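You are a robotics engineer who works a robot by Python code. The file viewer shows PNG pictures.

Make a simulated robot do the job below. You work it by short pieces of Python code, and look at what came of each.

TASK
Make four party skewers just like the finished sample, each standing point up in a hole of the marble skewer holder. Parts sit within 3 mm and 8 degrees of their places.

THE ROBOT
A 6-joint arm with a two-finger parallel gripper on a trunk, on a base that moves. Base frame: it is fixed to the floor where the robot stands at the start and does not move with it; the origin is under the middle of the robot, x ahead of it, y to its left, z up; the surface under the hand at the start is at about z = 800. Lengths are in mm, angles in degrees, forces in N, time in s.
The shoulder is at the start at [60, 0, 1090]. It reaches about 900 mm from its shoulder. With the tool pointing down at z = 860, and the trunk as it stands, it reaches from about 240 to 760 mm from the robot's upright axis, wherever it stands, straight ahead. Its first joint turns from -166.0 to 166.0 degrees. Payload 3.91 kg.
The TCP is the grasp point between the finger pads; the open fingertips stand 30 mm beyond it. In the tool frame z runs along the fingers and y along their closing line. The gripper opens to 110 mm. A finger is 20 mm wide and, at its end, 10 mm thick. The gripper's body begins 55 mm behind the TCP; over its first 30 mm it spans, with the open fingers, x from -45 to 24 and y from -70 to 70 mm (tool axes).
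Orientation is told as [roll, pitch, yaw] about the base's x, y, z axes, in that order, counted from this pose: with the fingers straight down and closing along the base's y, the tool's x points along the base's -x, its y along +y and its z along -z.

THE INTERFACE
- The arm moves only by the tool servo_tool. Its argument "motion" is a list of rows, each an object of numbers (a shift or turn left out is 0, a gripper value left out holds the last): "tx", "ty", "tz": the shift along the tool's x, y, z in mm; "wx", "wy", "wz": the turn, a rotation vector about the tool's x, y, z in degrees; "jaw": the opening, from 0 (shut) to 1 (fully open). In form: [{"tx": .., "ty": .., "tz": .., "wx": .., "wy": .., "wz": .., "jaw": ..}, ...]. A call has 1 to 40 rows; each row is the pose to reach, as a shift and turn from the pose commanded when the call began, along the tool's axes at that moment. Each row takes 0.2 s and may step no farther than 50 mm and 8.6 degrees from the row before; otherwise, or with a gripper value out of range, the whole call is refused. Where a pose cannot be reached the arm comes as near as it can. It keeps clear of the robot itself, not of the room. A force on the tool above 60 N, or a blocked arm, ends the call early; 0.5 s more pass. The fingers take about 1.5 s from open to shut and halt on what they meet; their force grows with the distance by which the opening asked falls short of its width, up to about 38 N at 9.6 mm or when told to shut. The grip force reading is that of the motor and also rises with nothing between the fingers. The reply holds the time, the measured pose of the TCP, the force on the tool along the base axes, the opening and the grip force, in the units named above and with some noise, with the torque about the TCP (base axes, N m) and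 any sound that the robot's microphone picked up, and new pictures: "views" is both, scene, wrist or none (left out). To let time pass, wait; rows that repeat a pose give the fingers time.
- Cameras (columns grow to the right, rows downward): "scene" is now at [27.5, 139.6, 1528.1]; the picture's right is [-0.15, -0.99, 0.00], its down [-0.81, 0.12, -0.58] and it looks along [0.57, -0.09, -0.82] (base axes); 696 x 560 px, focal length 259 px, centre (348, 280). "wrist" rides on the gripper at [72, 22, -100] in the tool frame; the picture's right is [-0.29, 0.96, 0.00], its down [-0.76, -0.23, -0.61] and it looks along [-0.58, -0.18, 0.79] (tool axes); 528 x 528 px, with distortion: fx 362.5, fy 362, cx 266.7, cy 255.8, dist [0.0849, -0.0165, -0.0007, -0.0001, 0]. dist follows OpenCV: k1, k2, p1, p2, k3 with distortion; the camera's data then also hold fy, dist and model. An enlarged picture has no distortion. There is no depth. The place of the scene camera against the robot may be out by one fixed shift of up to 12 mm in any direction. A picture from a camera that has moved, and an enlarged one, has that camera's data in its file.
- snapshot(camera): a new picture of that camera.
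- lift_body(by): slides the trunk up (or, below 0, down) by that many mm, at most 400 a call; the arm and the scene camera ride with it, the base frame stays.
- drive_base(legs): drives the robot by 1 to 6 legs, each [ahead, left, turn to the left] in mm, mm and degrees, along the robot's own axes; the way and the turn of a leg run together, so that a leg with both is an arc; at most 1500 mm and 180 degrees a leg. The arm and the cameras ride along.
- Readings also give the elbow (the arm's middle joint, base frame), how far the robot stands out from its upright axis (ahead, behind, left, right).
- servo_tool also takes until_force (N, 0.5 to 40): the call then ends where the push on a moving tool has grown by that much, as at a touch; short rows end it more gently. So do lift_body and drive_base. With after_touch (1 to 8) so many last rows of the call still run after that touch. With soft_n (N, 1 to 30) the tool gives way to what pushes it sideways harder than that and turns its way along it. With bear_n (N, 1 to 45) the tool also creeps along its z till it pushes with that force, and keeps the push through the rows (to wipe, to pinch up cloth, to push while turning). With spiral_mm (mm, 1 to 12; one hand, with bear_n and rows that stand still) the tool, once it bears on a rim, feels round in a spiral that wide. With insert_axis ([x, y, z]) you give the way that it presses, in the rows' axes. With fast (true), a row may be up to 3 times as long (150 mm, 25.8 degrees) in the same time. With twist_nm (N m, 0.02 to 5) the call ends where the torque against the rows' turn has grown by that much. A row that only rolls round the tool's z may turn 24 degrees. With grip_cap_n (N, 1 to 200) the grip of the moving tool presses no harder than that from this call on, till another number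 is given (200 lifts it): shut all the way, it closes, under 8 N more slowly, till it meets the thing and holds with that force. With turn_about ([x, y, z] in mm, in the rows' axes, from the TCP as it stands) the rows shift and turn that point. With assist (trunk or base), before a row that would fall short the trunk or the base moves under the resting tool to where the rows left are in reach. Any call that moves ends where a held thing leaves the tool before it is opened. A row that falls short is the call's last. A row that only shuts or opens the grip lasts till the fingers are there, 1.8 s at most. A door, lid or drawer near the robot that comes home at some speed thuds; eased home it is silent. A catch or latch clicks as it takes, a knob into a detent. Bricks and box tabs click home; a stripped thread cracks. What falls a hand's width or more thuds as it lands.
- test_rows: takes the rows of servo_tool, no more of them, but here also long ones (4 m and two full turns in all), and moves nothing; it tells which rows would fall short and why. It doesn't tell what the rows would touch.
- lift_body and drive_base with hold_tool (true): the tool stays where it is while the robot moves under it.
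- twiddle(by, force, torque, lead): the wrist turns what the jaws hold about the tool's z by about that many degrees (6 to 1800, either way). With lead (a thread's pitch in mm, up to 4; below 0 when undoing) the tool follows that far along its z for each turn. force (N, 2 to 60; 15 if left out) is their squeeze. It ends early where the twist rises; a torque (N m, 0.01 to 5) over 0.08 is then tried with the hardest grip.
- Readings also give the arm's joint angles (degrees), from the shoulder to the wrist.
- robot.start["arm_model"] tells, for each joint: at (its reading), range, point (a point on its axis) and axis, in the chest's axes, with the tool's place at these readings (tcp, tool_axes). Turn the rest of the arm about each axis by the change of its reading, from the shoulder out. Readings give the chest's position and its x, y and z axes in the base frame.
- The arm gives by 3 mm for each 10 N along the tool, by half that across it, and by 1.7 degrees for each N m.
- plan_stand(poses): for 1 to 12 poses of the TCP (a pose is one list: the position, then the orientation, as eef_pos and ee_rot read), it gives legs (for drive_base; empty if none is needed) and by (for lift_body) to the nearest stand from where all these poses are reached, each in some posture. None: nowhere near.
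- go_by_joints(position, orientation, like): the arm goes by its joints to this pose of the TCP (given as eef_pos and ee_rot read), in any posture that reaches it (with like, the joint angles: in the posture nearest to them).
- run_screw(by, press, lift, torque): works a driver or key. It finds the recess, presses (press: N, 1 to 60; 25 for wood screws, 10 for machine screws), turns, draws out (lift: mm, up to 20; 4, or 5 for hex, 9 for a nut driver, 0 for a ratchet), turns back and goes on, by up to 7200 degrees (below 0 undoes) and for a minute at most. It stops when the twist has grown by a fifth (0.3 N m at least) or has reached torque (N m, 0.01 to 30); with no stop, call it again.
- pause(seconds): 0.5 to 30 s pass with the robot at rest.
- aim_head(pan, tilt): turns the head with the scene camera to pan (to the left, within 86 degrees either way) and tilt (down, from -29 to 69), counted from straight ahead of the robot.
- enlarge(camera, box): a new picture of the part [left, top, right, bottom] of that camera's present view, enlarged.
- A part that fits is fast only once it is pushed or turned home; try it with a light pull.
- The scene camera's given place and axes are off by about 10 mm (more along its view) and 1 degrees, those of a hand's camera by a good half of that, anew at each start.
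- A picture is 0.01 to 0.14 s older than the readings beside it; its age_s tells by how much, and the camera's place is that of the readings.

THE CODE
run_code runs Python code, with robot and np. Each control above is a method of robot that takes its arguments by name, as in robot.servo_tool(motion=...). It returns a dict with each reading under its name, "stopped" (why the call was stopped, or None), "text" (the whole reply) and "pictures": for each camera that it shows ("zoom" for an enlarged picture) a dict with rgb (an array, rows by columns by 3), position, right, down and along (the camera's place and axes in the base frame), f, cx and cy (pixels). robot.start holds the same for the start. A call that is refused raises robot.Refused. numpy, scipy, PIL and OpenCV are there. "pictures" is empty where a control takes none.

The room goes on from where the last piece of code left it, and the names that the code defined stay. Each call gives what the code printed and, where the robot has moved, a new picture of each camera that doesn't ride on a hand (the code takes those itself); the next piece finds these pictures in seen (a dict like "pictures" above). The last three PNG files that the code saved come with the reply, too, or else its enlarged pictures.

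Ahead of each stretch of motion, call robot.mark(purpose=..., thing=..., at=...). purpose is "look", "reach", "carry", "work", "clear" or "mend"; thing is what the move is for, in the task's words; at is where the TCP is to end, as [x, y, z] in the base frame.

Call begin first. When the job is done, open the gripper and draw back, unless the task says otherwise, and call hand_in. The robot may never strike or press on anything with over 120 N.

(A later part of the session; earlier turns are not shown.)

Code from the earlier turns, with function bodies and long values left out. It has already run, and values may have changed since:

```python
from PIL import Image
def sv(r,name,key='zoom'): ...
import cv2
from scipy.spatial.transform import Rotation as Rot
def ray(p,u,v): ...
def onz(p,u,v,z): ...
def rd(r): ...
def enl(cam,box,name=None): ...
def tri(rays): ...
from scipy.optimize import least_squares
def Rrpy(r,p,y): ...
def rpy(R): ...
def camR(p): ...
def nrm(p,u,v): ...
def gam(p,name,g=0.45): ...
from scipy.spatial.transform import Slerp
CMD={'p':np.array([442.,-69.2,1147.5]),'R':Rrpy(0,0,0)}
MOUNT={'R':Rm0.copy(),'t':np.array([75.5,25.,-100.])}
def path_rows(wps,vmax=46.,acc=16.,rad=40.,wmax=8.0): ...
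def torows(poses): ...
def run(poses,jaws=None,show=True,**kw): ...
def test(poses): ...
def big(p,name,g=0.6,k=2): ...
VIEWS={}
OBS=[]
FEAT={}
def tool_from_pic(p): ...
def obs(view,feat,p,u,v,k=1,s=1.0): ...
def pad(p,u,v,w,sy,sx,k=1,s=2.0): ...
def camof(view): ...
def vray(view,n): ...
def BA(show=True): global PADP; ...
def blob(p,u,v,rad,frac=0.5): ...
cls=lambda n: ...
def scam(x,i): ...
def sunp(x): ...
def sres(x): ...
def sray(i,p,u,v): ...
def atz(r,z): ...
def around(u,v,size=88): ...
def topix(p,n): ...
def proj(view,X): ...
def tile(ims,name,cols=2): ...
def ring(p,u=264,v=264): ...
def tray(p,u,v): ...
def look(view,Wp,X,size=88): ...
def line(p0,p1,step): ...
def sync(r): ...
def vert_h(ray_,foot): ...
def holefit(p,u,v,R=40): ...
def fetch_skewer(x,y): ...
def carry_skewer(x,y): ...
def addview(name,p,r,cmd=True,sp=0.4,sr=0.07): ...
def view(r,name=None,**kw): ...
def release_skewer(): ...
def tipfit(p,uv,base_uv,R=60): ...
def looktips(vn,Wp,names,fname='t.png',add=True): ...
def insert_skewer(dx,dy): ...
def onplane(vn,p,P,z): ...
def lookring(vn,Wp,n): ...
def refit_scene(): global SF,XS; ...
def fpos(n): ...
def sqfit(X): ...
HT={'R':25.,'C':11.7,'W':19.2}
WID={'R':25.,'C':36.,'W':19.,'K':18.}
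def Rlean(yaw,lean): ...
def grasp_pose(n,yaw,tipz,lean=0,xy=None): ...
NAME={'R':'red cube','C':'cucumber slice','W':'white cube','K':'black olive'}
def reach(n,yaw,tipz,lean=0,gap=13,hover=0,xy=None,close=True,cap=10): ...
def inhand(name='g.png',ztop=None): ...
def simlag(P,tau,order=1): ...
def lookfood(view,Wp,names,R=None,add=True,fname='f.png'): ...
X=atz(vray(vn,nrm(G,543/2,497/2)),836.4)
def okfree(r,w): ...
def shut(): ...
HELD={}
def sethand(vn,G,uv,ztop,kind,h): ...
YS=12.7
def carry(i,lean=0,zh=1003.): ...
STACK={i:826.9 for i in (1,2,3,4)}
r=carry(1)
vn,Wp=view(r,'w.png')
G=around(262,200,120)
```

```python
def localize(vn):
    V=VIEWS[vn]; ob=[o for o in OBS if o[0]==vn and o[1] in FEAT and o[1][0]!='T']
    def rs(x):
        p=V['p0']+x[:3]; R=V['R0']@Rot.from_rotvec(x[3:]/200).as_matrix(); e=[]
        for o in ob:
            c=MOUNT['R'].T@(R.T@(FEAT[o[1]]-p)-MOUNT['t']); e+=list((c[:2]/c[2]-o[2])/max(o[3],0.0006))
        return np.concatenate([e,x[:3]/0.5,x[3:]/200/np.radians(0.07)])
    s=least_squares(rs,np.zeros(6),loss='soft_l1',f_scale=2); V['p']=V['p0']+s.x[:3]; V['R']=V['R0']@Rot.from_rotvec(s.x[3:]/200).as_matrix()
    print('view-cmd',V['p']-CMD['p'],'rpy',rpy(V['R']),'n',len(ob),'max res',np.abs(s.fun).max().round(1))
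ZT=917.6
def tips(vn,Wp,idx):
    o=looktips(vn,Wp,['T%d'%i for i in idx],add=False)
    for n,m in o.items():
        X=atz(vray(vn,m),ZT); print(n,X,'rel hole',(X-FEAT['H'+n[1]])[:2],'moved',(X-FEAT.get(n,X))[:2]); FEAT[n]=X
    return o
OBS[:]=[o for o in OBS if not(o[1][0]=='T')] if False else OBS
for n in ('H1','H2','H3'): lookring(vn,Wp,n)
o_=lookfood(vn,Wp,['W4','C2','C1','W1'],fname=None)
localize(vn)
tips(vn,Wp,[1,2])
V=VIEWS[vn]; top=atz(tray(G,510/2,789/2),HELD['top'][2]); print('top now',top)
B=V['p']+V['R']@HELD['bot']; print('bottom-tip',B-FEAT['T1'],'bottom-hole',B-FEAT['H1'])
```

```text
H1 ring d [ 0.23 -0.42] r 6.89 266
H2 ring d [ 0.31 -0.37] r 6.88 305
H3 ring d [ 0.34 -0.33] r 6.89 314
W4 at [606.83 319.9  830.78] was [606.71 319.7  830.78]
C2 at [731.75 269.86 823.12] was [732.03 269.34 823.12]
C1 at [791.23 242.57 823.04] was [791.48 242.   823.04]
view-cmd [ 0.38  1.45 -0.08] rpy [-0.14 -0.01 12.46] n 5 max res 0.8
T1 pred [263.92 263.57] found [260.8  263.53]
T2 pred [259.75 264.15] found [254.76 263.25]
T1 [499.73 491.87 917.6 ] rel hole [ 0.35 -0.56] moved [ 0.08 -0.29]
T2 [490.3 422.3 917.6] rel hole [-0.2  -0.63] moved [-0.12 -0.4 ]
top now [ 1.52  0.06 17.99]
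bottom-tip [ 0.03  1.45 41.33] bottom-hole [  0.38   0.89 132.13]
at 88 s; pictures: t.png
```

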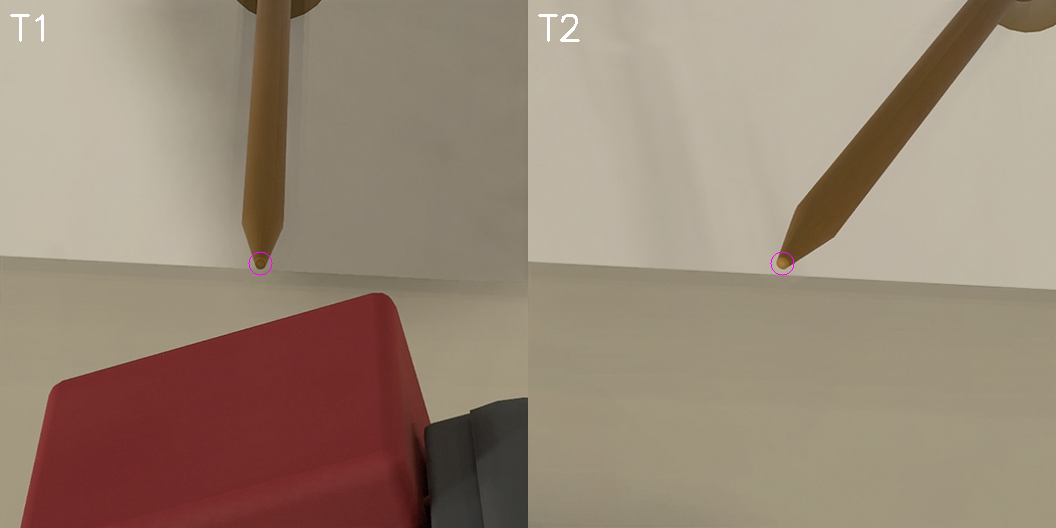

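```python
MEANOFF=np.array([0.4,0.3,0.])
def thread(vn,i,force=3.,over=1.8,keep=0.5):
    V=VIEWS[vn]; dev=(V['p']-CMD['p'])-MEANOFF; B=V['p']+V['R']@HELD['bot']-(1-keep)*dev   # expected place of the hole's lower end
    T=FEAT['T%d'%i]; H=FEAT['H%d'%i]; c=CMD['p'].copy()
    def at(xy,z): return c+np.array([xy[0],xy[1],z])-B
    low=H[:2]+(T[:2]-H[:2])*0.15*(STACK[i]>830)
    zs=STACK[i]; zin=max(T[2]-10,zs+8)
    pts=[at(T[:2],T[2]+14),at(T[:2],zin),at(low,max(T[2]-42,zs+5)),at(low,zs+4),at(low,zs-over)]
    print('correction',(pts[0]-c)[:2],'then',(pts[2]-pts[1])[:2],'contact z',at(low,zs)[2])
    ps=[];a=c
    for b,st in zip(pts,(5,5,5,5,2)):
        if np.linalg.norm(b-a)>0.3: ps+=line(a,b,st); a=b
    robot.mark(purpose='carry',thing=NAME[HELD['kind']],at=[float(x) for x in at(low,zs)])
    r=run(ps,until_force=force)
    w=robot.snapshot(camera='wrist')['pictures']['wrist']; zz=(tool_from_pic(w)[0][2]+r['eef_pos'][2])/2
    if r['stopped']:
        P=np.array([c]+[q[0] for q in ps])[::-1]; zc=max(zz-0.3,P[0,2]); CMD['p']=np.array([np.interp(zc,P[:,2],P[:,0]),np.interp(zc,P[:,2],P[:,1]),zc])
    gap=zz-at(low,zs)[2]; print('z',round(zz,1),'above expected contact',round(gap,1))
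    return r,gap
r,gap=thread(vn,1)
w=robot.snapshot(camera='wrist'); sv(w,'w.png','wrist'); G=around(262,225,130); big(G,'g.png',0.6,2)
```

```text
correction [-0.04 -0.88] then [-0.35  0.56] contact z 870.9281645683791
t 94.2 rows 30 stopped stopped in row 30: the force on the tool changed by as much as was asked; the commanded pose now lies on the row's line, as far along as the tool got | pos [501.2, 492.1, 871.1] d [0.93 0.13 1.97] rot [0.0, 0.0, 12.6] F [0.3, 0.1, -0.2] T [-0.02, 0.01, 0.0] w 25.4 g 6.5 chest z 1089.4
    ["joints allow a turn about the tool's z of: [140.0, -200.0]", "stopped in row 30: the force on the tool changed by as much as was asked; the commanded pose now lies on the row's line, as far along as the tool got"]
z 870.8 above expected contact -0.1
at 94 s; pictures: scene, w.png, g.png
```

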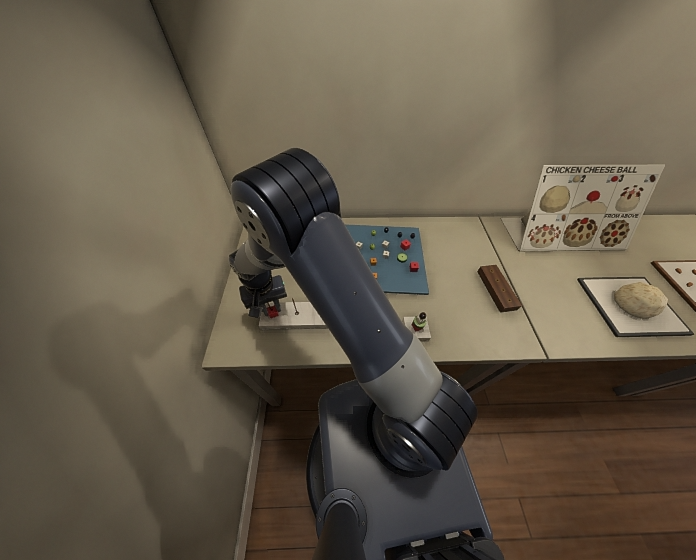

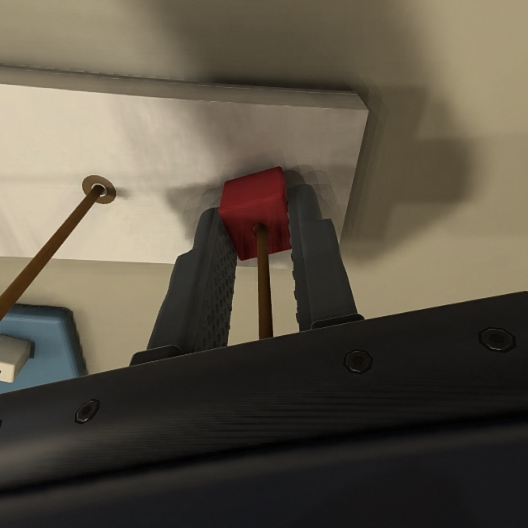

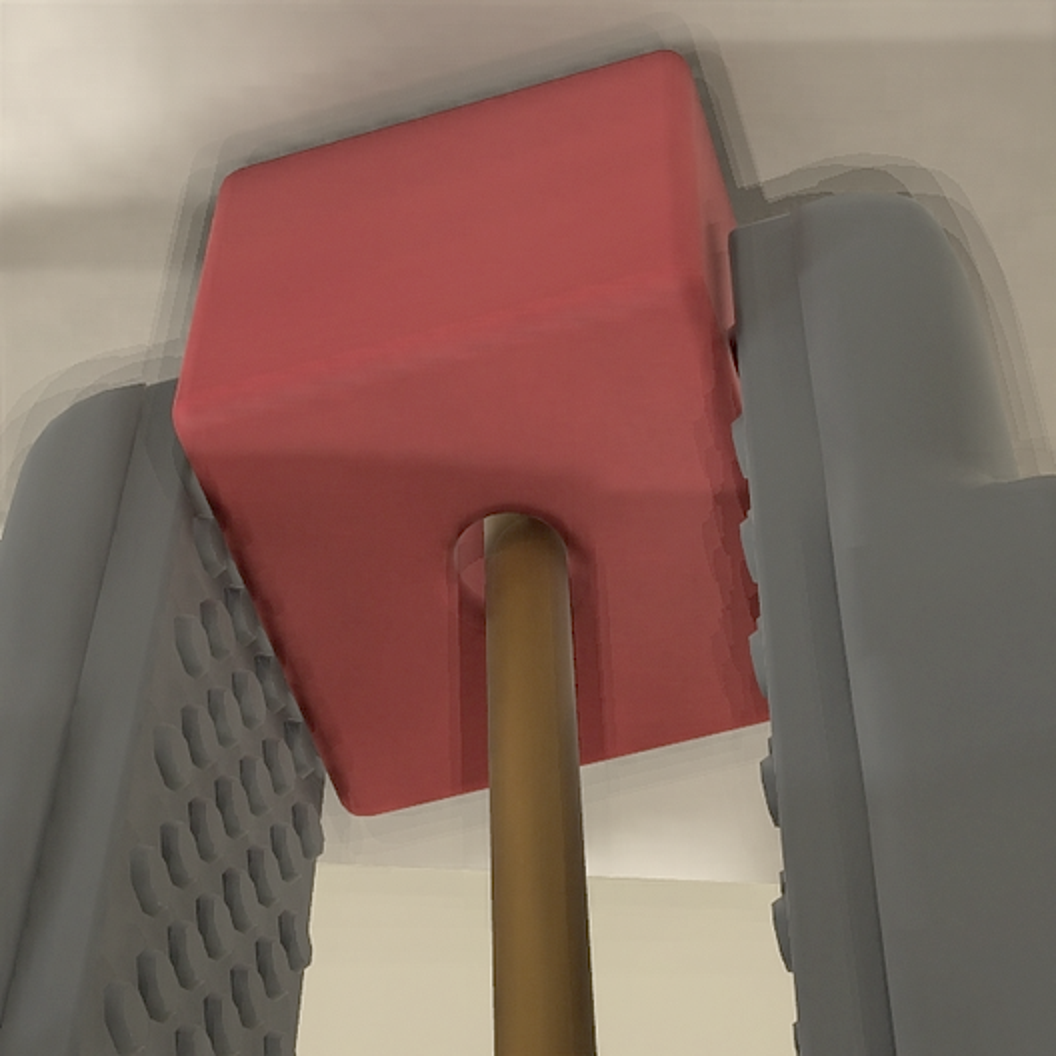

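```python
def release(i,opening,ztop=965):
    c=CMD['p'].copy(); R=CMD['R'].copy(); robot.mark(purpose='clear',thing=NAME[HELD['kind']],at=[c[0],c[1],ztop])
    STACK[i]+=HELD['h']
    return run([(c,R)]+path_rows([dict(p=[c[0],c[1],ztop],v=36)]),{0:opening})
def approach(n,yaw,tipz,lean=0,opening=None,hover=32,xy=None):
    p,R=grasp_pose(n,yaw,tipz,lean,xy); c=CMD['p']
    robot.mark(purpose='reach',thing=NAME[n[0]],at=[float(x) for x in p])
    d=p[:2]-c[:2]; L=np.linalg.norm(d); u=d/L; a=min(70,L*0.4)
    wps=[dict(p=[*(c[:2]+u*a),c[2]+3],rad=40,R=Slerp([0,1],Rot.from_matrix([CMD['R'],R]))([a/L]).as_matrix()[0]),
         dict(p=[p[0],p[1],p[2]+hover+35],R=R,rad=60),dict(p=[p[0],p[1],p[2]+hover],v=25)]
    HELD['plan']=(n,yaw,tipz,lean)
    return run(path_rows(wps),{0:opening} if opening else None)
ZBOARD=811.3; HT['R']=26.; WID['R']=26.
r=release(1,40)
vn,Wp=view(r); G=around(262,165,130); big(G,'g1.png',0.6,1)
for n in ('H2','H3'): lookring(vn,Wp,n)
localize(vn); tips(vn,Wp,[1,2])
r=approach('R3',-12.9,14)
vn,Wp=view(r,'w.png')
```

```text
t 96.8 rows 6 stopped None | pos [500.1, 492.2, 965.7] d [-0.17  0.23  0.7 ] rot [-0.1, 0.1, 12.5] F [0.2, -0.1, 0.4] T [0.01, 0.01, -0.01] w 40.6 g 0.1 chest z 1089.4
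    ["joints allow a turn about the tool's z of: [140.0, -190.0]"]
H2 ring d [-0.7  -0.61] r 6.88 341
H3 ring d [-0.66 -0.4 ] r 6.89 350
view-cmd [0.68 1.   0.34] rpy [-0.11  0.04 12.5 ] n 2 max res 1.1
T1 pred [261.23 261.32] found [287.96 211.48]
T2 pred [263.83 261.93] found [263.   260.56]
T1 [495.7  494.23 917.6 ] rel hole [-3.68  1.79] moved [-4.03  2.36]
T2 [490.18 422.27 917.6 ] rel hole [-0.31 -0.65] moved [-0.11 -0.02]
t 101.0 rows 15 stopped None | pos [614.4, 11.3, 889.6] d [-0.13  1.17  2.3 ] rot [0.1, 0.1, -12.8] F [0.0, 0.5, 0.2] T [0.02, -0.01, 0.01] w 40.6 g 0.1 chest z 1091.5
    ["joints allow a turn about the tool's z of: [180.0, -160.0]"]
at 101 s; pictures: scene, g1.png, t.png, w.png
```

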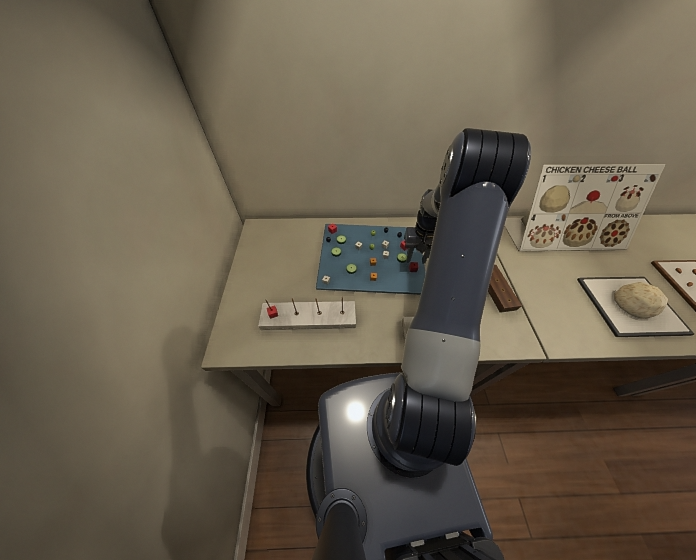

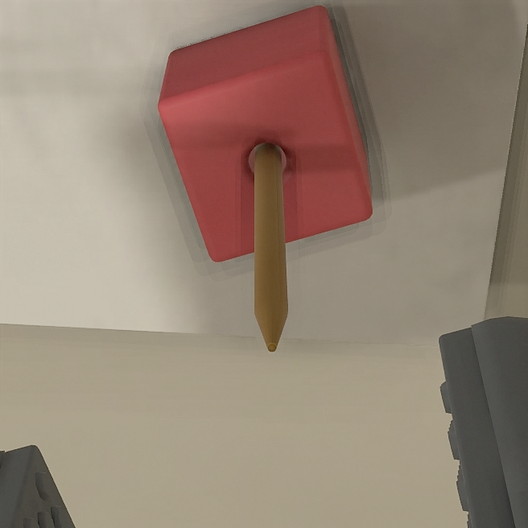

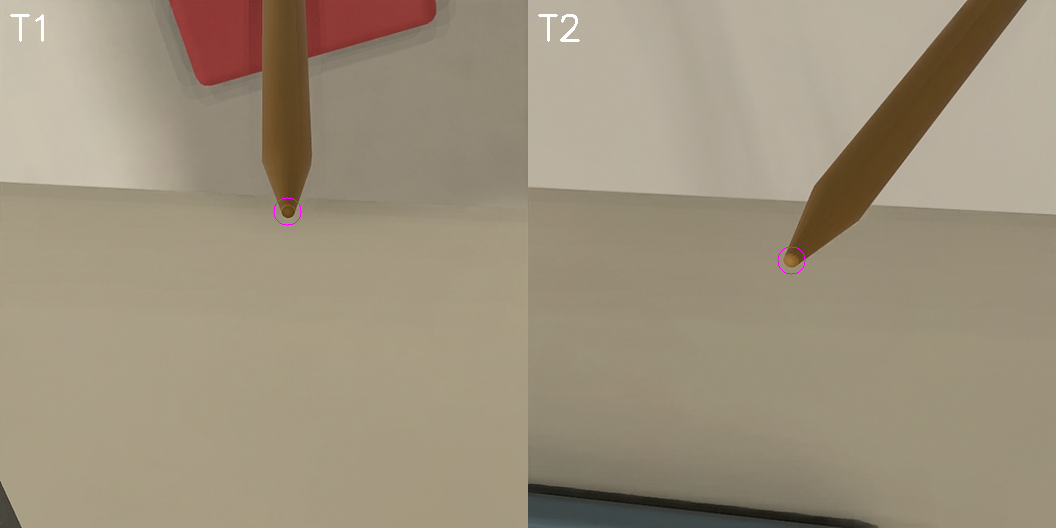

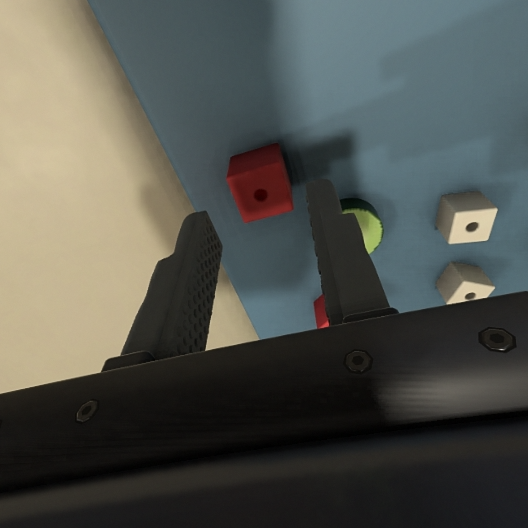

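```python
def holefit(p,u,v,R=40):
    g=cv2.GaussianBlur(p['rgb'].astype(np.float32).sum(2),(0,0),1.2)
    x0,y0=max(int(u-R),0),max(int(v-R),0); s=g[y0:int(v+R),x0:int(u+R)]
    hi=np.percentile(s,55); lo=np.percentile(s,3); m=(s<lo+0.6*(hi-lo)).astype(np.uint8)
    m=cv2.morphologyEx(m,cv2.MORPH_OPEN,np.ones((5,5),np.uint8))
    cs,_=cv2.findContours(m,cv2.RETR_EXTERNAL,cv2.CHAIN_APPROX_NONE)
    cs=[c for c in cs if len(c)>15 and c[:,0].min()>0 and c[:,0,0].max()<s.shape[1]-1 and c[:,0,1].max()<s.shape[0]-1]
    if not cs: return None
    c=max(cs,key=cv2.contourArea); (x,y),(a,b),an=cv2.fitEllipse(c)
    return x+x0+.5,y+y0+.5,a,b
o_=lookfood(vn,Wp,['R3','W3','W2'])
BA(); print(FEAT['R3'],FEAT['W3'],fpos('W2'))
```

```text
R3 at [614.96   9.82 837.45] was [614.53  10.13 837.45]
W3 at [687.47  92.35 830.57] was [687.75  92.97 830.57]
mount rot [-0.06  0.08 -0.26] +- [0.11 0.06 0.05] t [  76.12   25.26 -101.53] +- [0.36 0.23 0.58] pad [ 0.8   9.84 30.  ] rms 0.35 0.7
  v21 p [ 501.06  493.57 1002.8 ] -prior [-0.32  0.25  0.09] -cmd [ 0.4  1.3 -0.2] rpy [-0.13 -0.   12.46]
  v22 p [500.88 492.84 965.34] -prior [0.48 0.42 0.21] -cmd [0.61 0.87 0.34] rpy [-0.11  0.04 12.51]
  v23 p [614.71  10.65 888.54] -prior [ 0.04 -0.    0.1 ] -cmd [0.18 0.51 1.24] rpy [  0.1    0.02 -12.79]
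[615.58   9.44 836.17] [688.31  92.59 829.81] [737.86  82.41 830.57]
at 101 s; pictures: f.png
```

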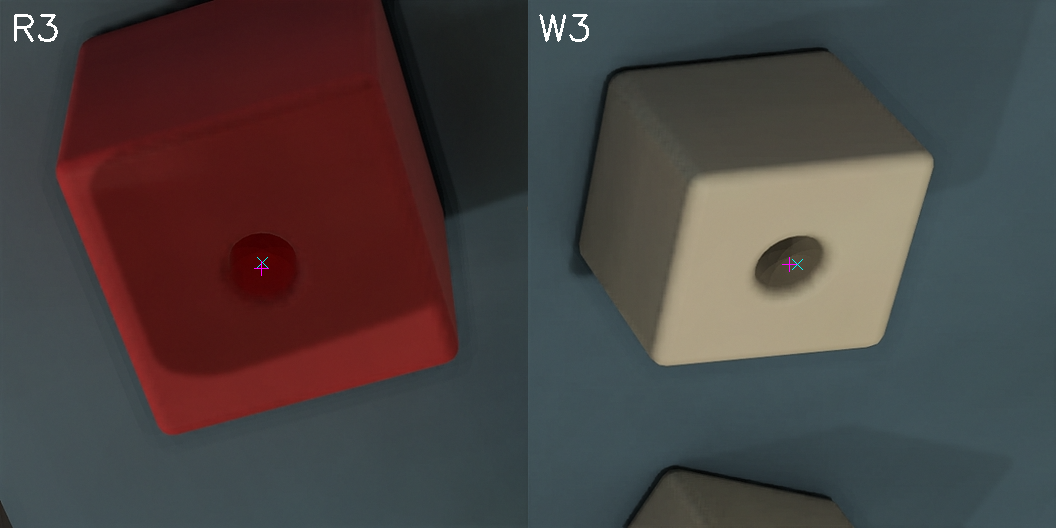

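```python
from scipy.spatial import ConvexHull
from scipy.ndimage import map_coordinates,gaussian_filter1d
_g=np.array([[np.cos(a)*np.cos(b),np.sin(a)*np.cos(b),np.sin(b)] for a in np.linspace(0,2*np.pi,24,endpoint=False) for b in np.linspace(-np.pi/2,np.pi/2,13)])
_e=np.array([[np.cos(a)*np.cos(b),np.sin(a)*np.cos(b),np.sin(b)] for a in np.linspace(0,2*np.pi,72,endpoint=False) for b in np.linspace(-np.pi/2,np.pi/2,41)])
def shape(kind,w,h):
    if kind in 'RWO':
        rb=1.2; return (np.sign(_g+1e-9)*[w/2-rb,w/2-rb,h/2-rb]+_g*rb)+[0,0,h/2]
    if kind=='C':
        a=np.linspace(0,2*np.pi,120,endpoint=False); c=np.column_stack([np.cos(a),np.sin(a)])*w/2
        return np.vstack([np.column_stack([c,np.full(120,z)]) for z in (0.15,h-0.15)])
    P=_e*[w/2,w/2,h/2*KS]; P[:,2]=np.clip(P[:,2],-h/2,h/2); return P+[0,0,h/2]
KS=1.06
def pj(vn,p,X):
    o,R=camof(vn); c=(X-o)@R; return c[:,:2]/c[:,2:]*p['f']+[p['cx'],p['cy']]
def fingermask(vn,p,w):
    V=VIEWS[vn]; m=np.zeros((528,528),np.uint8)
    for s in (1,-1):
        B=np.array([[x,s*y,z] for x in(-11.5,11.5) for y in(w/2-0.4,w/2+19) for z in(-55,30.6)]); U=pj(vn,p,V['p']+B@V['R'].T)
        cv2.fillConvexPoly(m,cv2.convexHull(U.astype(np.int32)),1)
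    return m
def polydist(Hh,Q):
    A=Hh; Bq=np.roll(Hh,-1,0); E=Bq-A; N=np.column_stack([E[:,1],-E[:,0]]); N/=np.linalg.norm(N,axis=1)[:,None]+1e-12
    return ((Q[:,None,:]-A[None])*N[None]).sum(2).max(1)
def outline(vn,p,kind,x0,free=(0,1,3),w=None,name='o.png',rng=(22,10,5),mask=None):
    """x=[x,y,zbottom,yaw,width,height]"""
    lab=cv2.cvtColor(cv2.GaussianBlur(p['rgb'],(0,0),0.8),cv2.COLOR_RGB2LAB).astype(np.float32)*np.array([0.6,1.6,1.6],np.float32)
    fm=fingermask(vn,p,w) if w is not None else np.zeros((528,528),np.uint8)
    if mask is not None: fm=fm|mask
    x=np.array(x0,float); free=list(free)
    def hull(x):
        X=shape(kind,x[4],x[5])@Rot.from_euler('z',x[3],degrees=True).as_matrix().T+x[:3]; U=pj(vn,p,X); return U[ConvexHull(U).vertices]
    for rg in rng:
        Hh=hull(x); C=np.vstack([Hh,Hh[:1]]); s=np.concatenate([[0],np.cumsum(np.linalg.norm(np.diff(C,axis=0),axis=1))]); t=np.linspace(0,s[-1],160,endpoint=False)
        f=lambda t:np.column_stack([np.interp(t%s[-1],s,C[:,k]) for k in(0,1)])
        P=f(t); T=f(t+3)-f(t-3); N=np.column_stack([T[:,1],-T[:,0]]); N/=np.linalg.norm(N,axis=1)[:,None]
        k=np.arange(-rg,rg+.1,0.5); S=P[:,None]+N[:,None]*k[None,:,None]
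        ok=(S.min((1,2))>2)&(S.max((1,2))<525); Si=np.clip(S.astype(int),0,527); ok&=fm[Si[...,1],Si[...,0]].max(1)==0
        Lb=np.stack([map_coordinates(lab[...,c],[S[...,1]-.5,S[...,0]-.5],order=1,mode='nearest') for c in range(3)],2)
        g=np.linalg.norm(gaussian_filter1d(Lb,1.5,axis=1,order=1),axis=2); j=g.argmax(1); ok&=g.max(1)>0.5
        Q=(P+N*k[j][:,None])[ok]
        def rs(q):
            y=x.copy(); y[free]=q; return np.concatenate([polydist(hull(y),Q),(q-np.array(x0,float)[free])*0.2])
        sl=least_squares(rs,x[free],loss='cauchy',f_scale=max(rg/7,0.8),diff_step=None,x_scale=1.0); x[free]=sl.x
    im=(255*(p['rgb']/255.)**0.6).astype(np.uint8); cv2.polylines(im,[(hull(x)*16-8).astype(np.int32)],True,(255,255,0),1,cv2.LINE_AA,4)
    for q in Q: cv2.circle(im,(int(q[0]),int(q[1])),1,(255,0,255),-1)
    u=pj(vn,p,np.array([x[:3]+[0,0,x[5]]]))[0]; cv2.drawMarker(im,(int(u[0]),int(u[1])),(0,255,255),cv2.MARKER_CROSS,14,1)
    d=polydist(hull(x),Q); print(kind,'fit',x,'n',len(Q),'med',np.median(np.abs(d)).round(2),'inl',(np.abs(d)<2).mean().round(2))
    if name: Image.fromarray(im).save(name)
    return x,im
z,_=look(vn,Wp,[615.5,9.5,824],110); xa,im1=outline(vn,z,'R',[615.5,9.5,811.3,-12.9,25.7,25.7],(0,1,3,4,5),40.6,None)
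z,_=look(vn,Wp,[688,92.6,821],100); xb,im2=outline(vn,z,'W',[688,92.6,811.3,-18,19,19],(0,1,3,4,5),40.6,None)
m=np.zeros((528,528),np.uint8); m[200:,245:297]=1
xc,im3=outline('v22',G,'R',[499.4,492.4,826.85,12.7,25.7,25.7],(0,1,3,4,5),40.6,None,mask=m); print(FEAT['H1'])
tile([im1,im2,im3],'o.png',3)
```

```text
R fit [615.39   9.72 811.3  -12.27  25.86  25.66] n 160 med 0.06 inl 1.0
W fit [687.7   92.47 811.3  -22.72  19.79  19.79] n 160 med 0.19 inl 0.88
R fit [498.39 492.66 826.85  12.58  25.97  25.71] n 145 med 0.16 inl 1.0
[499.18 492.27 826.98]
at 101 s; pictures: o.png
```

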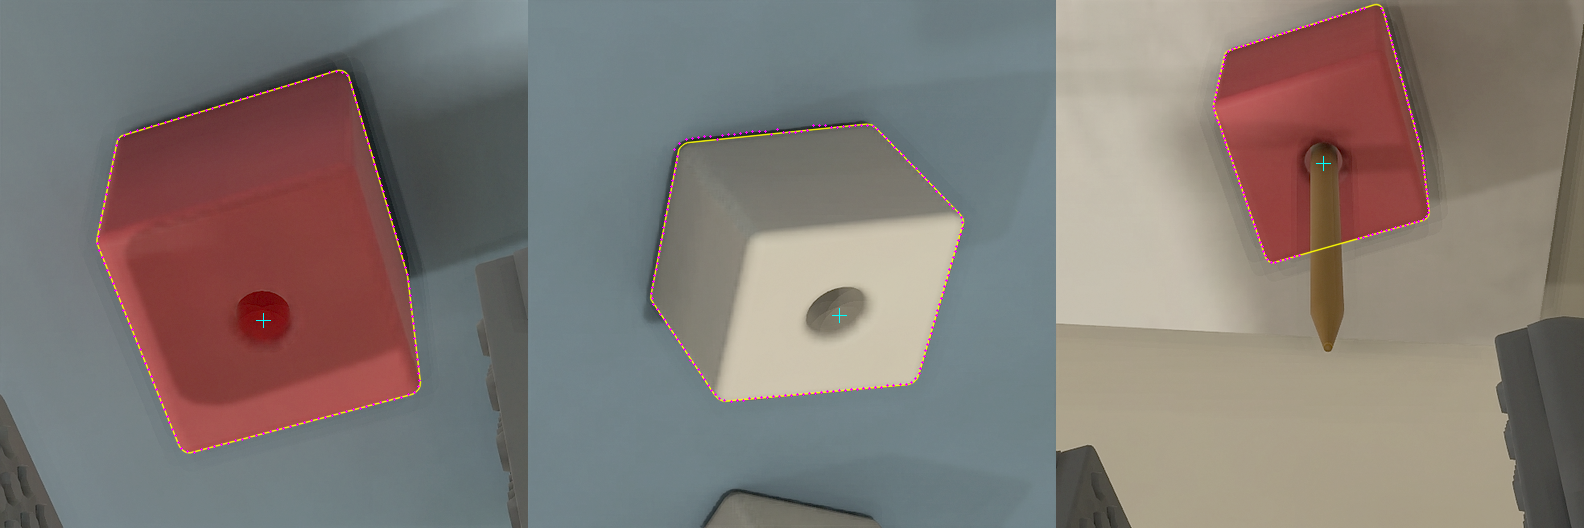

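```python
ZBOARD=811.1; HT.update(R=25.9,W=19.9,C=12.); WID.update(R=26.,W=20.,C=36.)
def boxsize(vn,X,kind):
    o,Rc=camof(vn); return int(max(88,362*max(WID[kind],HT[kind])*1.75/(Rc.T@(np.array(X)-o))[2]))
def fitpiece(vn,Wp,n,yaw,w,xy=None,free=None,name=None):
    k=n[0]; xy=fpos(n)[:2] if xy is None else xy; X=[*xy,ZBOARD+HT[k]/2]
    z,_=look(vn,Wp,X,boxsize(vn,X,k))
    return outline(vn,z,k,[*xy,ZBOARD,yaw,WID[k],HT[k]],free or ((0,1,3) if k in 'RW' else (0,1)),w,name)
def grip(vn,Wp,opening,x=None,step=16):
    n,yaw,tipz,lean=HELD['plan']; k=n[0]
    if x is None:
        x,im=fitpiece(vn,Wp,n,yaw,opening); HELD['im0']=im
    assert np.linalg.norm(x[:2]-fpos(n)[:2])<4,'piece not where expected'
    V=VIEWS[vn]; off=0.5*(V['p']-CMD['p'])+0.5*MEANOFF*[0.5,0.5,0]
    if k in 'RW': yaw=x[3]
    p,R=grasp_pose(n,yaw,tipz,lean,x[:2]-off[:2])
    robot.mark(purpose='reach',thing=NAME[k],at=[float(q) for q in p])
    r=run(path_rows([dict(p=p+[0,0,14],R=R,v=step,rad=6),dict(p=p,v=step)],acc=10))
    assert okfree(r,opening),'fingers not free'
    r=shut()
    assert abs(r['gripper_width']-WID[k])<2.5,'width'
    v2,W2_=view(r,'w.png'); HELD['x']=x; HELD['n']=n
    return r,v2,W2_
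def measure_held(vn,Wp,r,others=()):
    n=HELD['n']; k=n[0]; x=HELD['x']
    if others: lookfood(vn,Wp,others,fname=None); localize(vn)
    V=VIEWS[vn]
    x,im=fitpiece(vn,Wp,n,x[3],r['gripper_width'],xy=x[:2]); HELD['im1']=im
    HELD.update(kind=k,h=HT[k],bot=V['R'].T@(x[:3]-V['p']),axis=V['R'].T@np.array([0,0,-1.]),dyaw=x[3]-np.degrees(np.arctan2(-V['R'][0,1],V['R'][1,1])))
    HELD['top']=HELD['bot']-HELD['axis']*HT[k]; print('in hand bottom',HELD['bot'],'dyaw',round(HELD['dyaw'],1))
REFS=['W4','C3','C2','C1','O2','O1','W3']
def hover_check(i,r):
    vn,Wp=view(r,'w.png')
    for j in (1,2,3,4):
        if STACK[j]<830: lookring(vn,Wp,'H%d'%j)
    lookfood(vn,Wp,[q for q in REFS if q not in GONE],fname=None); localize(vn)
    o=tips(vn,Wp,[i]); assert 'T%d'%i in o,'tip not seen'
    V=VIEWS[vn]; k=HELD['kind']; B=V['p']+V['R']@HELD['bot']
    z,_=look(vn,Wp,B+[0,0,HT[k]/2],boxsize(vn,B+[0,0,HT[k]/2],k))
    x,im=outline(vn,z,k,[*B,YS,WID[k],HT[k]],(0,1,3) if k in 'RW' else (0,1),r['gripper_width'],None,rng=(10,5))
    print('held shift',x[:2]-B[:2],'bottom-tip',B-FEAT['T%d'%i])
    tile([HELD['im0'],HELD['im1'],im],'o.png',3)
    return vn,Wp,x[:2]-B[:2]
GONE={'R4'}
r,vn,Wp=grip(vn,Wp,40.6); measure_held(vn,Wp,r,['W3']); GONE.add('R3')
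r=carry(2); vn,Wp,sh=hover_check(2,r)
```

```text
R fit [615.48   9.68 811.1  -12.6   26.    25.9 ] n 160 med 0.7 inl 0.86
t 102.2 rows 4 stopped None | pos [615.2, 10.3, 856.6] d [-0.09  0.95  1.5 ] rot [0.2, 0.1, -12.8] F [0.2, -0.4, -0.2] T [-0.01, 0.0, 0.0] w 40.6 g 0.1 chest z 1091.5
    ["joints allow a turn about the tool's z of: [180.0, -160.0]"]
t 103.8 rows 1 stopped None | pos [617.2, 9.7, 856.3] d [1.91 0.35 1.2 ] rot [0.2, 0.2, -12.9] F [0.7, 1.0, 1.9] T [-0.04, 0.0, 0.02] w 25.8 g 11.4 chest z 1091.5
    ['mean force: [0.21, -0.14, 0.36]', "joints allow a turn about the tool's z of: [180.0, -160.0]"]
W3 at [687.85  92.32 829.81] was [688.31  92.59 829.81]
view-cmd [0.72 0.2  1.22] rpy [  0.16   0.16 -12.82] n 1 max res 0.4
R fit [615.83   9.81 811.1  -12.93  26.    25.9 ] n 79 med 0.39 inl 0.63
in hand bottom [ 0.11  0.09 45.22] dyaw -0.1
t 108.0 rows 15 stopped None | pos [491.1, 422.1, 1003.2] d [ 0.95 -0.25  0.2 ] rot [-0.3, 0.0, 12.6] F [0.4, -0.4, -1.0] T [0.02, 0.03, 0.0] w 25.8 g 11.3 chest z 1089.0
    ["joints allow a turn about the tool's z of: [150.0, -190.0]"]
H2 ring d [ 0.45 -0.34] r 6.91 293
H3 ring d [ 0.52 -0.36] r 6.89 303
H4 ring d [ 0.48 -0.36] r 6.88 313
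W4 at [606.89 319.52 830.87] was [606.43 319.74 830.87]
C3 at [646.02 226.36 822.91] was [645.54 226.53 822.91]
C2 not found
view-cmd [ 0.49  0.4  -0.  ] rpy [-0.26  0.01 12.56] n 5 max res 0.8
T2 pred [264.71 260.98] found [261.15 259.48]
T2 [490.18 422.3  917.6 ] rel hole [-0.13 -0.52] moved [-0.14 -0.31]
R fit [490.52 422.64 957.78  12.7   26.    25.9 ] n 79 med 0.78 inl 0.65
held shift [-0.02  0.03] bottom-tip [ 0.36  0.32 40.18]
at 108 s; pictures: scene, w.png, t.png, o.png
```

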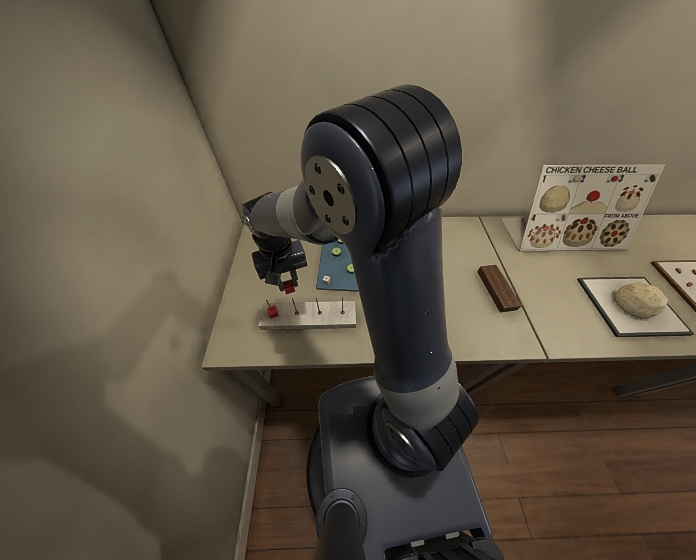

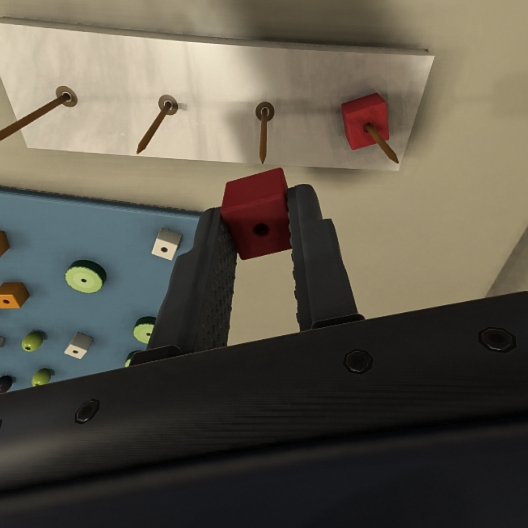

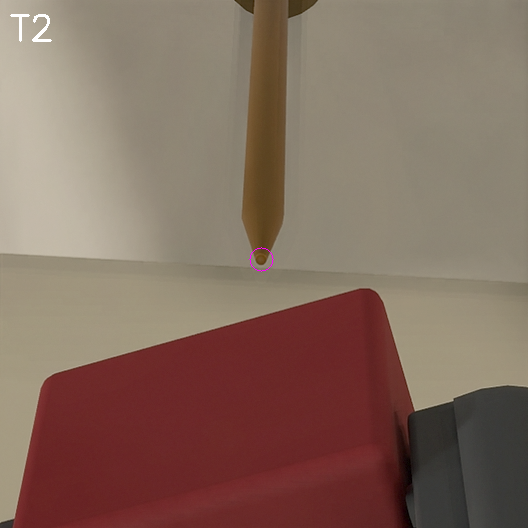

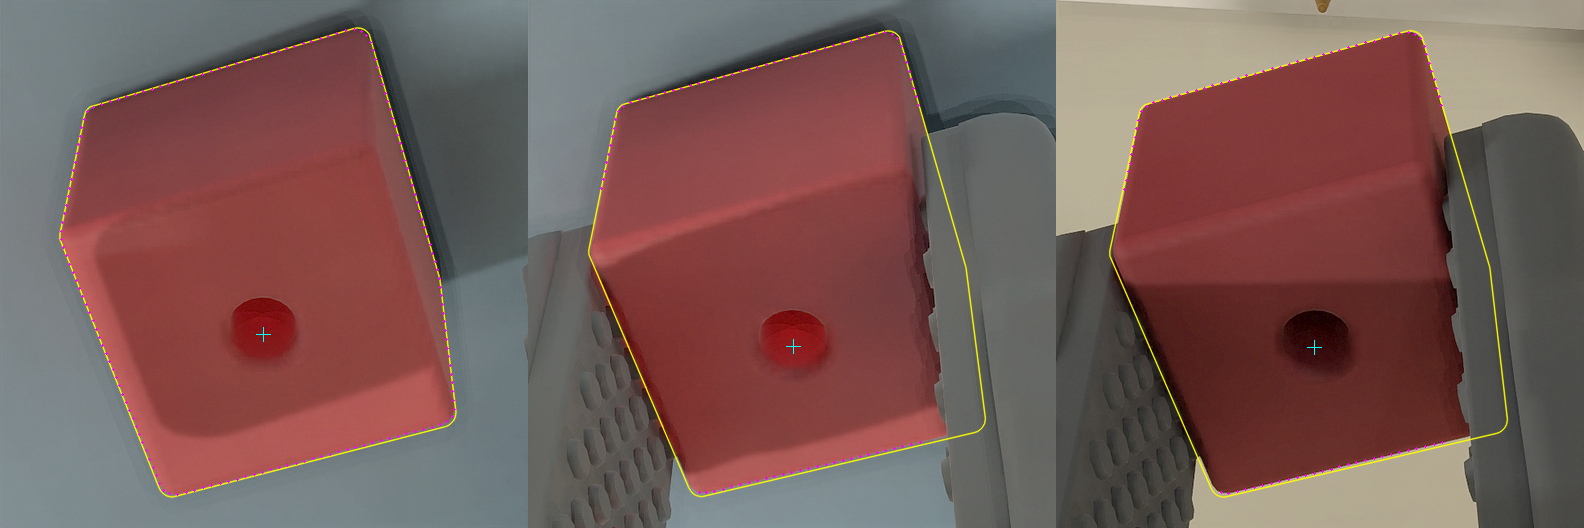

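```python
def thread(vn,i,force=3.,over=1.8,keep=0.6,bias=(0.2,0.)):
    V=VIEWS[vn]; dev=(V['p']-CMD['p'])-MEANOFF; B=V['p']+V['R']@HELD['bot']-(1-keep)*dev
    T=FEAT['T%d'%i]; H=FEAT['H%d'%i]; c=CMD['p'].copy()
    def at(xy,z): return c+np.array([xy[0]+bias[0],xy[1]+bias[1],z])-B
    low=H[:2]; zs=STACK[i]; zin=max(T[2]-9,zs+12)
    pts=[at(T[:2],T[2]+14),at(T[:2],zin),at(low,max(T[2]-36,zs+5)),at(low,zs+4),at(low,zs-over)]
    print('correction',(pts[0]-c)[:2],'then',(pts[2]-pts[1])[:2],'contact z',round(at(low,zs)[2],1))
    ps=[];a=c
    for b,st in zip(pts,(5,5,5,5,2)):
        if np.linalg.norm(b-a)>0.3: ps+=line(a,b,st); a=b
    robot.mark(purpose='carry',thing=NAME[HELD['kind']],at=[float(x) for x in at(low,zs)])
    r=run(ps,until_force=force)
    w=robot.snapshot(camera='wrist'); sv(w,'w1.png','wrist'); w=w['pictures']['wrist']; zz=(tool_from_pic(w)[0][2]+r['eef_pos'][2])/2
    if r['stopped']:
        P=np.array([c]+[q[0] for q in ps])[::-1]; zc=max(zz-0.3,P[0,2]); CMD['p']=np.array([np.interp(zc,P[:,2],P[:,0]),np.interp(zc,P[:,2],P[:,1]),zc])
    gap=zz-at(low,zs)[2]; print('z',round(zz,1),'above expected contact',round(gap,1))
    return r,gap
def after_check(i,r,name='a.png'):
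    vn,Wp=view(r); k=HELD['kind']
    for j in (1,2,3,4):
        if STACK[j]<830: lookring(vn,Wp,'H%d'%j)
    lookfood(vn,Wp,[q for q in REFS if q not in GONE],fname=None); localize(vn)
    tips(vn,Wp,[j for j in (i,i+1) if j<=4 and (j==i or STACK[j]<900)])
    H=FEAT['H%d'%i]; X=np.array([*H[:2],STACK[i]-HT[k]]); z,_=look(vn,Wp,X+[0,0,HT[k]/2],boxsize(vn,X,k)+25)
    m=np.zeros((528,528),np.uint8); U=pj(vn,z,np.array([X+[0,0,HT[k]],FEAT['T%d'%i]])); cv2.line(m,tuple(int(q) for q in U[0]),tuple(int(q) for q in U[1]),1,56)
    x,im=outline(vn,z,k,[*X,YS,WID[k],HT[k]],(0,1,3) if k in 'RW' else (0,1),r['gripper_width'],name,mask=m,rng=(14,8,4)); print('placed rel hole',x[:2]-H[:2])
r,gap=thread(vn,2)
assert abs(gap)<2.2
r=release(2,40); after_check(2,r)
r=approach('R2',25.4,14); vn,Wp=view(r,'w.png')
```

```text
correction [-0.13 -0.28] then [0.13 0.52] contact z 872.1
t 114.9 rows 31 stopped stopped in row 31: the force on the tool changed by as much as was asked; the commanded pose now lies on the row's line, as far along as the tool got | pos [490.6, 423.3, 873.5] d [0.44 0.71 3.18] rot [-0.3, 0.0, 12.6] F [0.2, -0.8, -0.4] T [0.02, 0.01, 0.0] w 25.8 g 11.1 chest z 1089.0
    ["joints allow a turn about the tool's z of: [150.0, -190.0]", "stopped in row 31: the force on the tool changed by as much as was asked; the commanded pose now lies on the row's line, as far along as the tool got"]
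z 873.3 above expected contact 1.2
t 116.7 rows 6 stopped None | pos [490.9, 424.3, 966.4] d [0.74 1.71 1.4 ] rot [-0.3, 0.0, 12.6] F [-0.1, 0.7, 0.6] T [0.0, 0.02, 0.0] w 39.6 g 0.0 chest z 1089.0
    ["joints allow a turn about the tool's z of: [150.0, -190.0]"]
H3 ring d [0.28 0.04] r 6.89 338
H4 ring d [0.26 0.01] r 6.9 349
W4 not found
C3 at [645.85 226.74 822.91] was [645.54 226.53 822.91]
view-cmd [0.42 0.46 0.3 ] rpy [-0.29  0.03 12.58] n 3 max res 0.4
T2 pred [262.12 264.64] found [263.56 262.48]
T3 pred [259.26 266.21] found [253.77 264.25]
T2 [490.01 422.43 917.6 ] rel hole [-0.31 -0.4 ] moved [-0.18  0.13]
T3 [481.07 356.78 917.6 ] rel hole [-0.37  3.39] moved [-0.27 -0.27]
R fit [490.67 422.43 826.9   12.52  26.    25.9 ] n 149 med 0.04 inl 1.0
placed rel hole [ 0.35 -0.39]
t 120.7 rows 14 stopped None | pos [722.5, 10.8, 889.9] d [0.42 1.09 2.8 ] rot [0.1, 0.1, 25.2] F [0.4, 0.0, 0.5] T [0.02, 0.0, 0.03] w 39.6 g 0.0 chest z 1089.4
    ["joints allow a turn about the tool's z of: [210.0, -130.0]"]
at 121 s; pictures: scene, t.png, a.png, w.png
```

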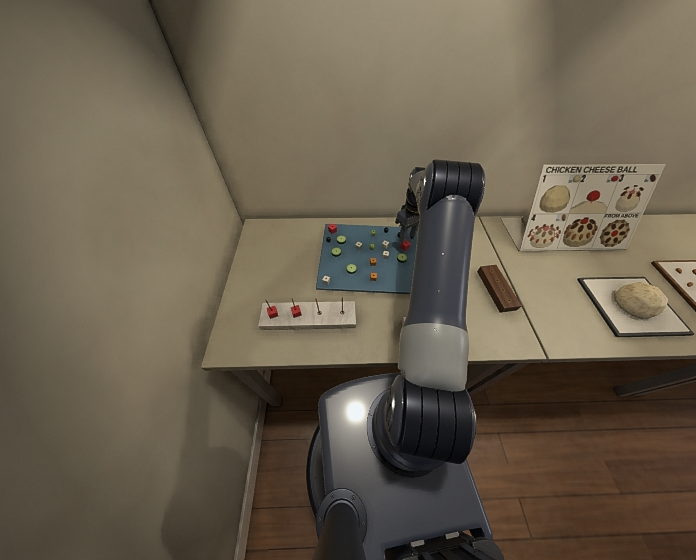

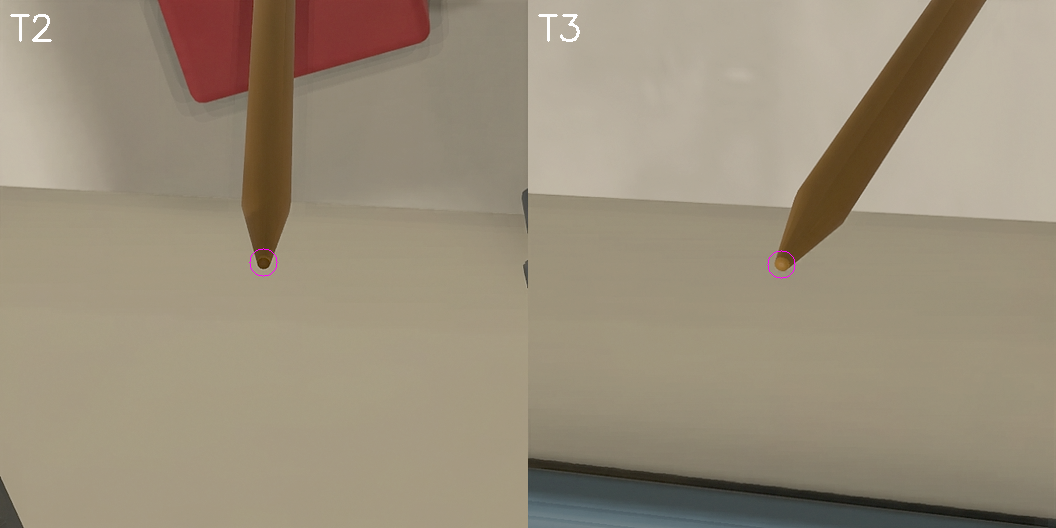

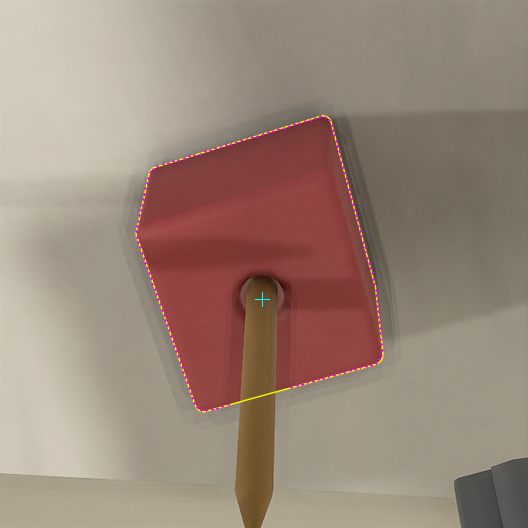

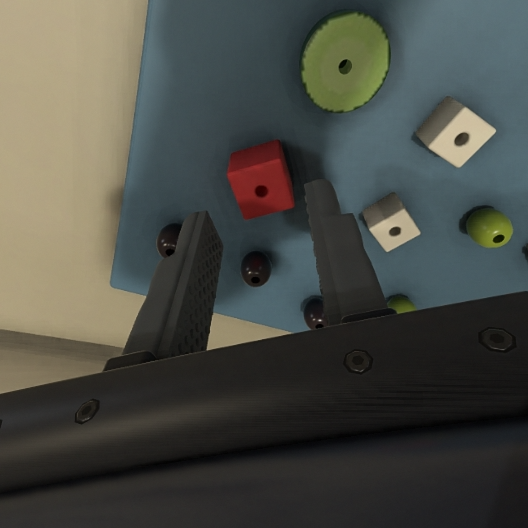

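```python
OBS[:]=[o for o in OBS if o[1][0]!='T']
o_=lookfood(vn,Wp,['C4','W3','W2','G2'])
BA(); print([(n,FEAT[n]) for n in ('C4','W3','G2','H1','H4') if n in FEAT])
HT['K']=20.
x1,im1=fitpiece(vn,Wp,'C4',0,39.6,free=(0,1,4))
x2,im2=fitpiece(vn,Wp,'K3',0,39.6,free=(0,1,4,5))
x3,im3=fitpiece(vn,Wp,'W2',-42,39.6,free=(0,1,3,4,5))
tile([im1,im2,im3],'o.png',3)
```

```text
C4 at [668.17  35.82 823.04] was [668.51  36.6  823.04]
W3 at [687.9   93.   829.81] was [688.31  92.59 829.81]
W2 at [737.39  82.19 830.57] was [737.86  82.41 830.57]
G2 at [733.42 134.41 832.05] was [733.7  134.84 832.05]
mount rot [-0.06  0.06 -0.23] +- [0.1  0.06 0.05] t [  76.18   25.33 -101.6 ] +- [0.34 0.2  0.56] pad [ 0.83  9.84 30.  ] rms 0.34 0.72
  v25 p [ 490.7   422.71 1003.01] -prior [-0.33  0.24 -0.02] -cmd [0.56 0.36 0.01] rpy [-0.25  0.02 12.56]
  v26 p [490.63 423.04 965.31] -prior [-0.16 -0.07 -0.04] -cmd [0.48 0.44 0.31] rpy [-0.29  0.03 12.58]
  v27 p [722.71  10.1  887.9 ] -prior [ 0.17 -0.07 -0.17] -cmd [0.64 0.39 0.8 ] rpy [ 0.05  0.04 25.22]
[('C4', array([668.43,  35.9 , 822.58])), ('W3', array([687.86,  92.51, 830.24])), ('G2', array([733.71, 134.46, 831.77])), ('H1', array([499.26, 492.25, 826.99])), ('H4', array([472.52, 283.91, 827.  ]))]
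C fit [668.59  36.41 811.1    0.    35.64  12.  ] n 160 med 0.24 inl 0.93
K fit [779.42  14.45 811.1    0.    18.57  23.8 ] n 160 med 0.56 inl 0.88
W fit [737.25  81.85 811.1  -42.81  19.67  20.58] n 110 med 0.11 inl 0.95
at 121 s; pictures: f.png, o.png
```

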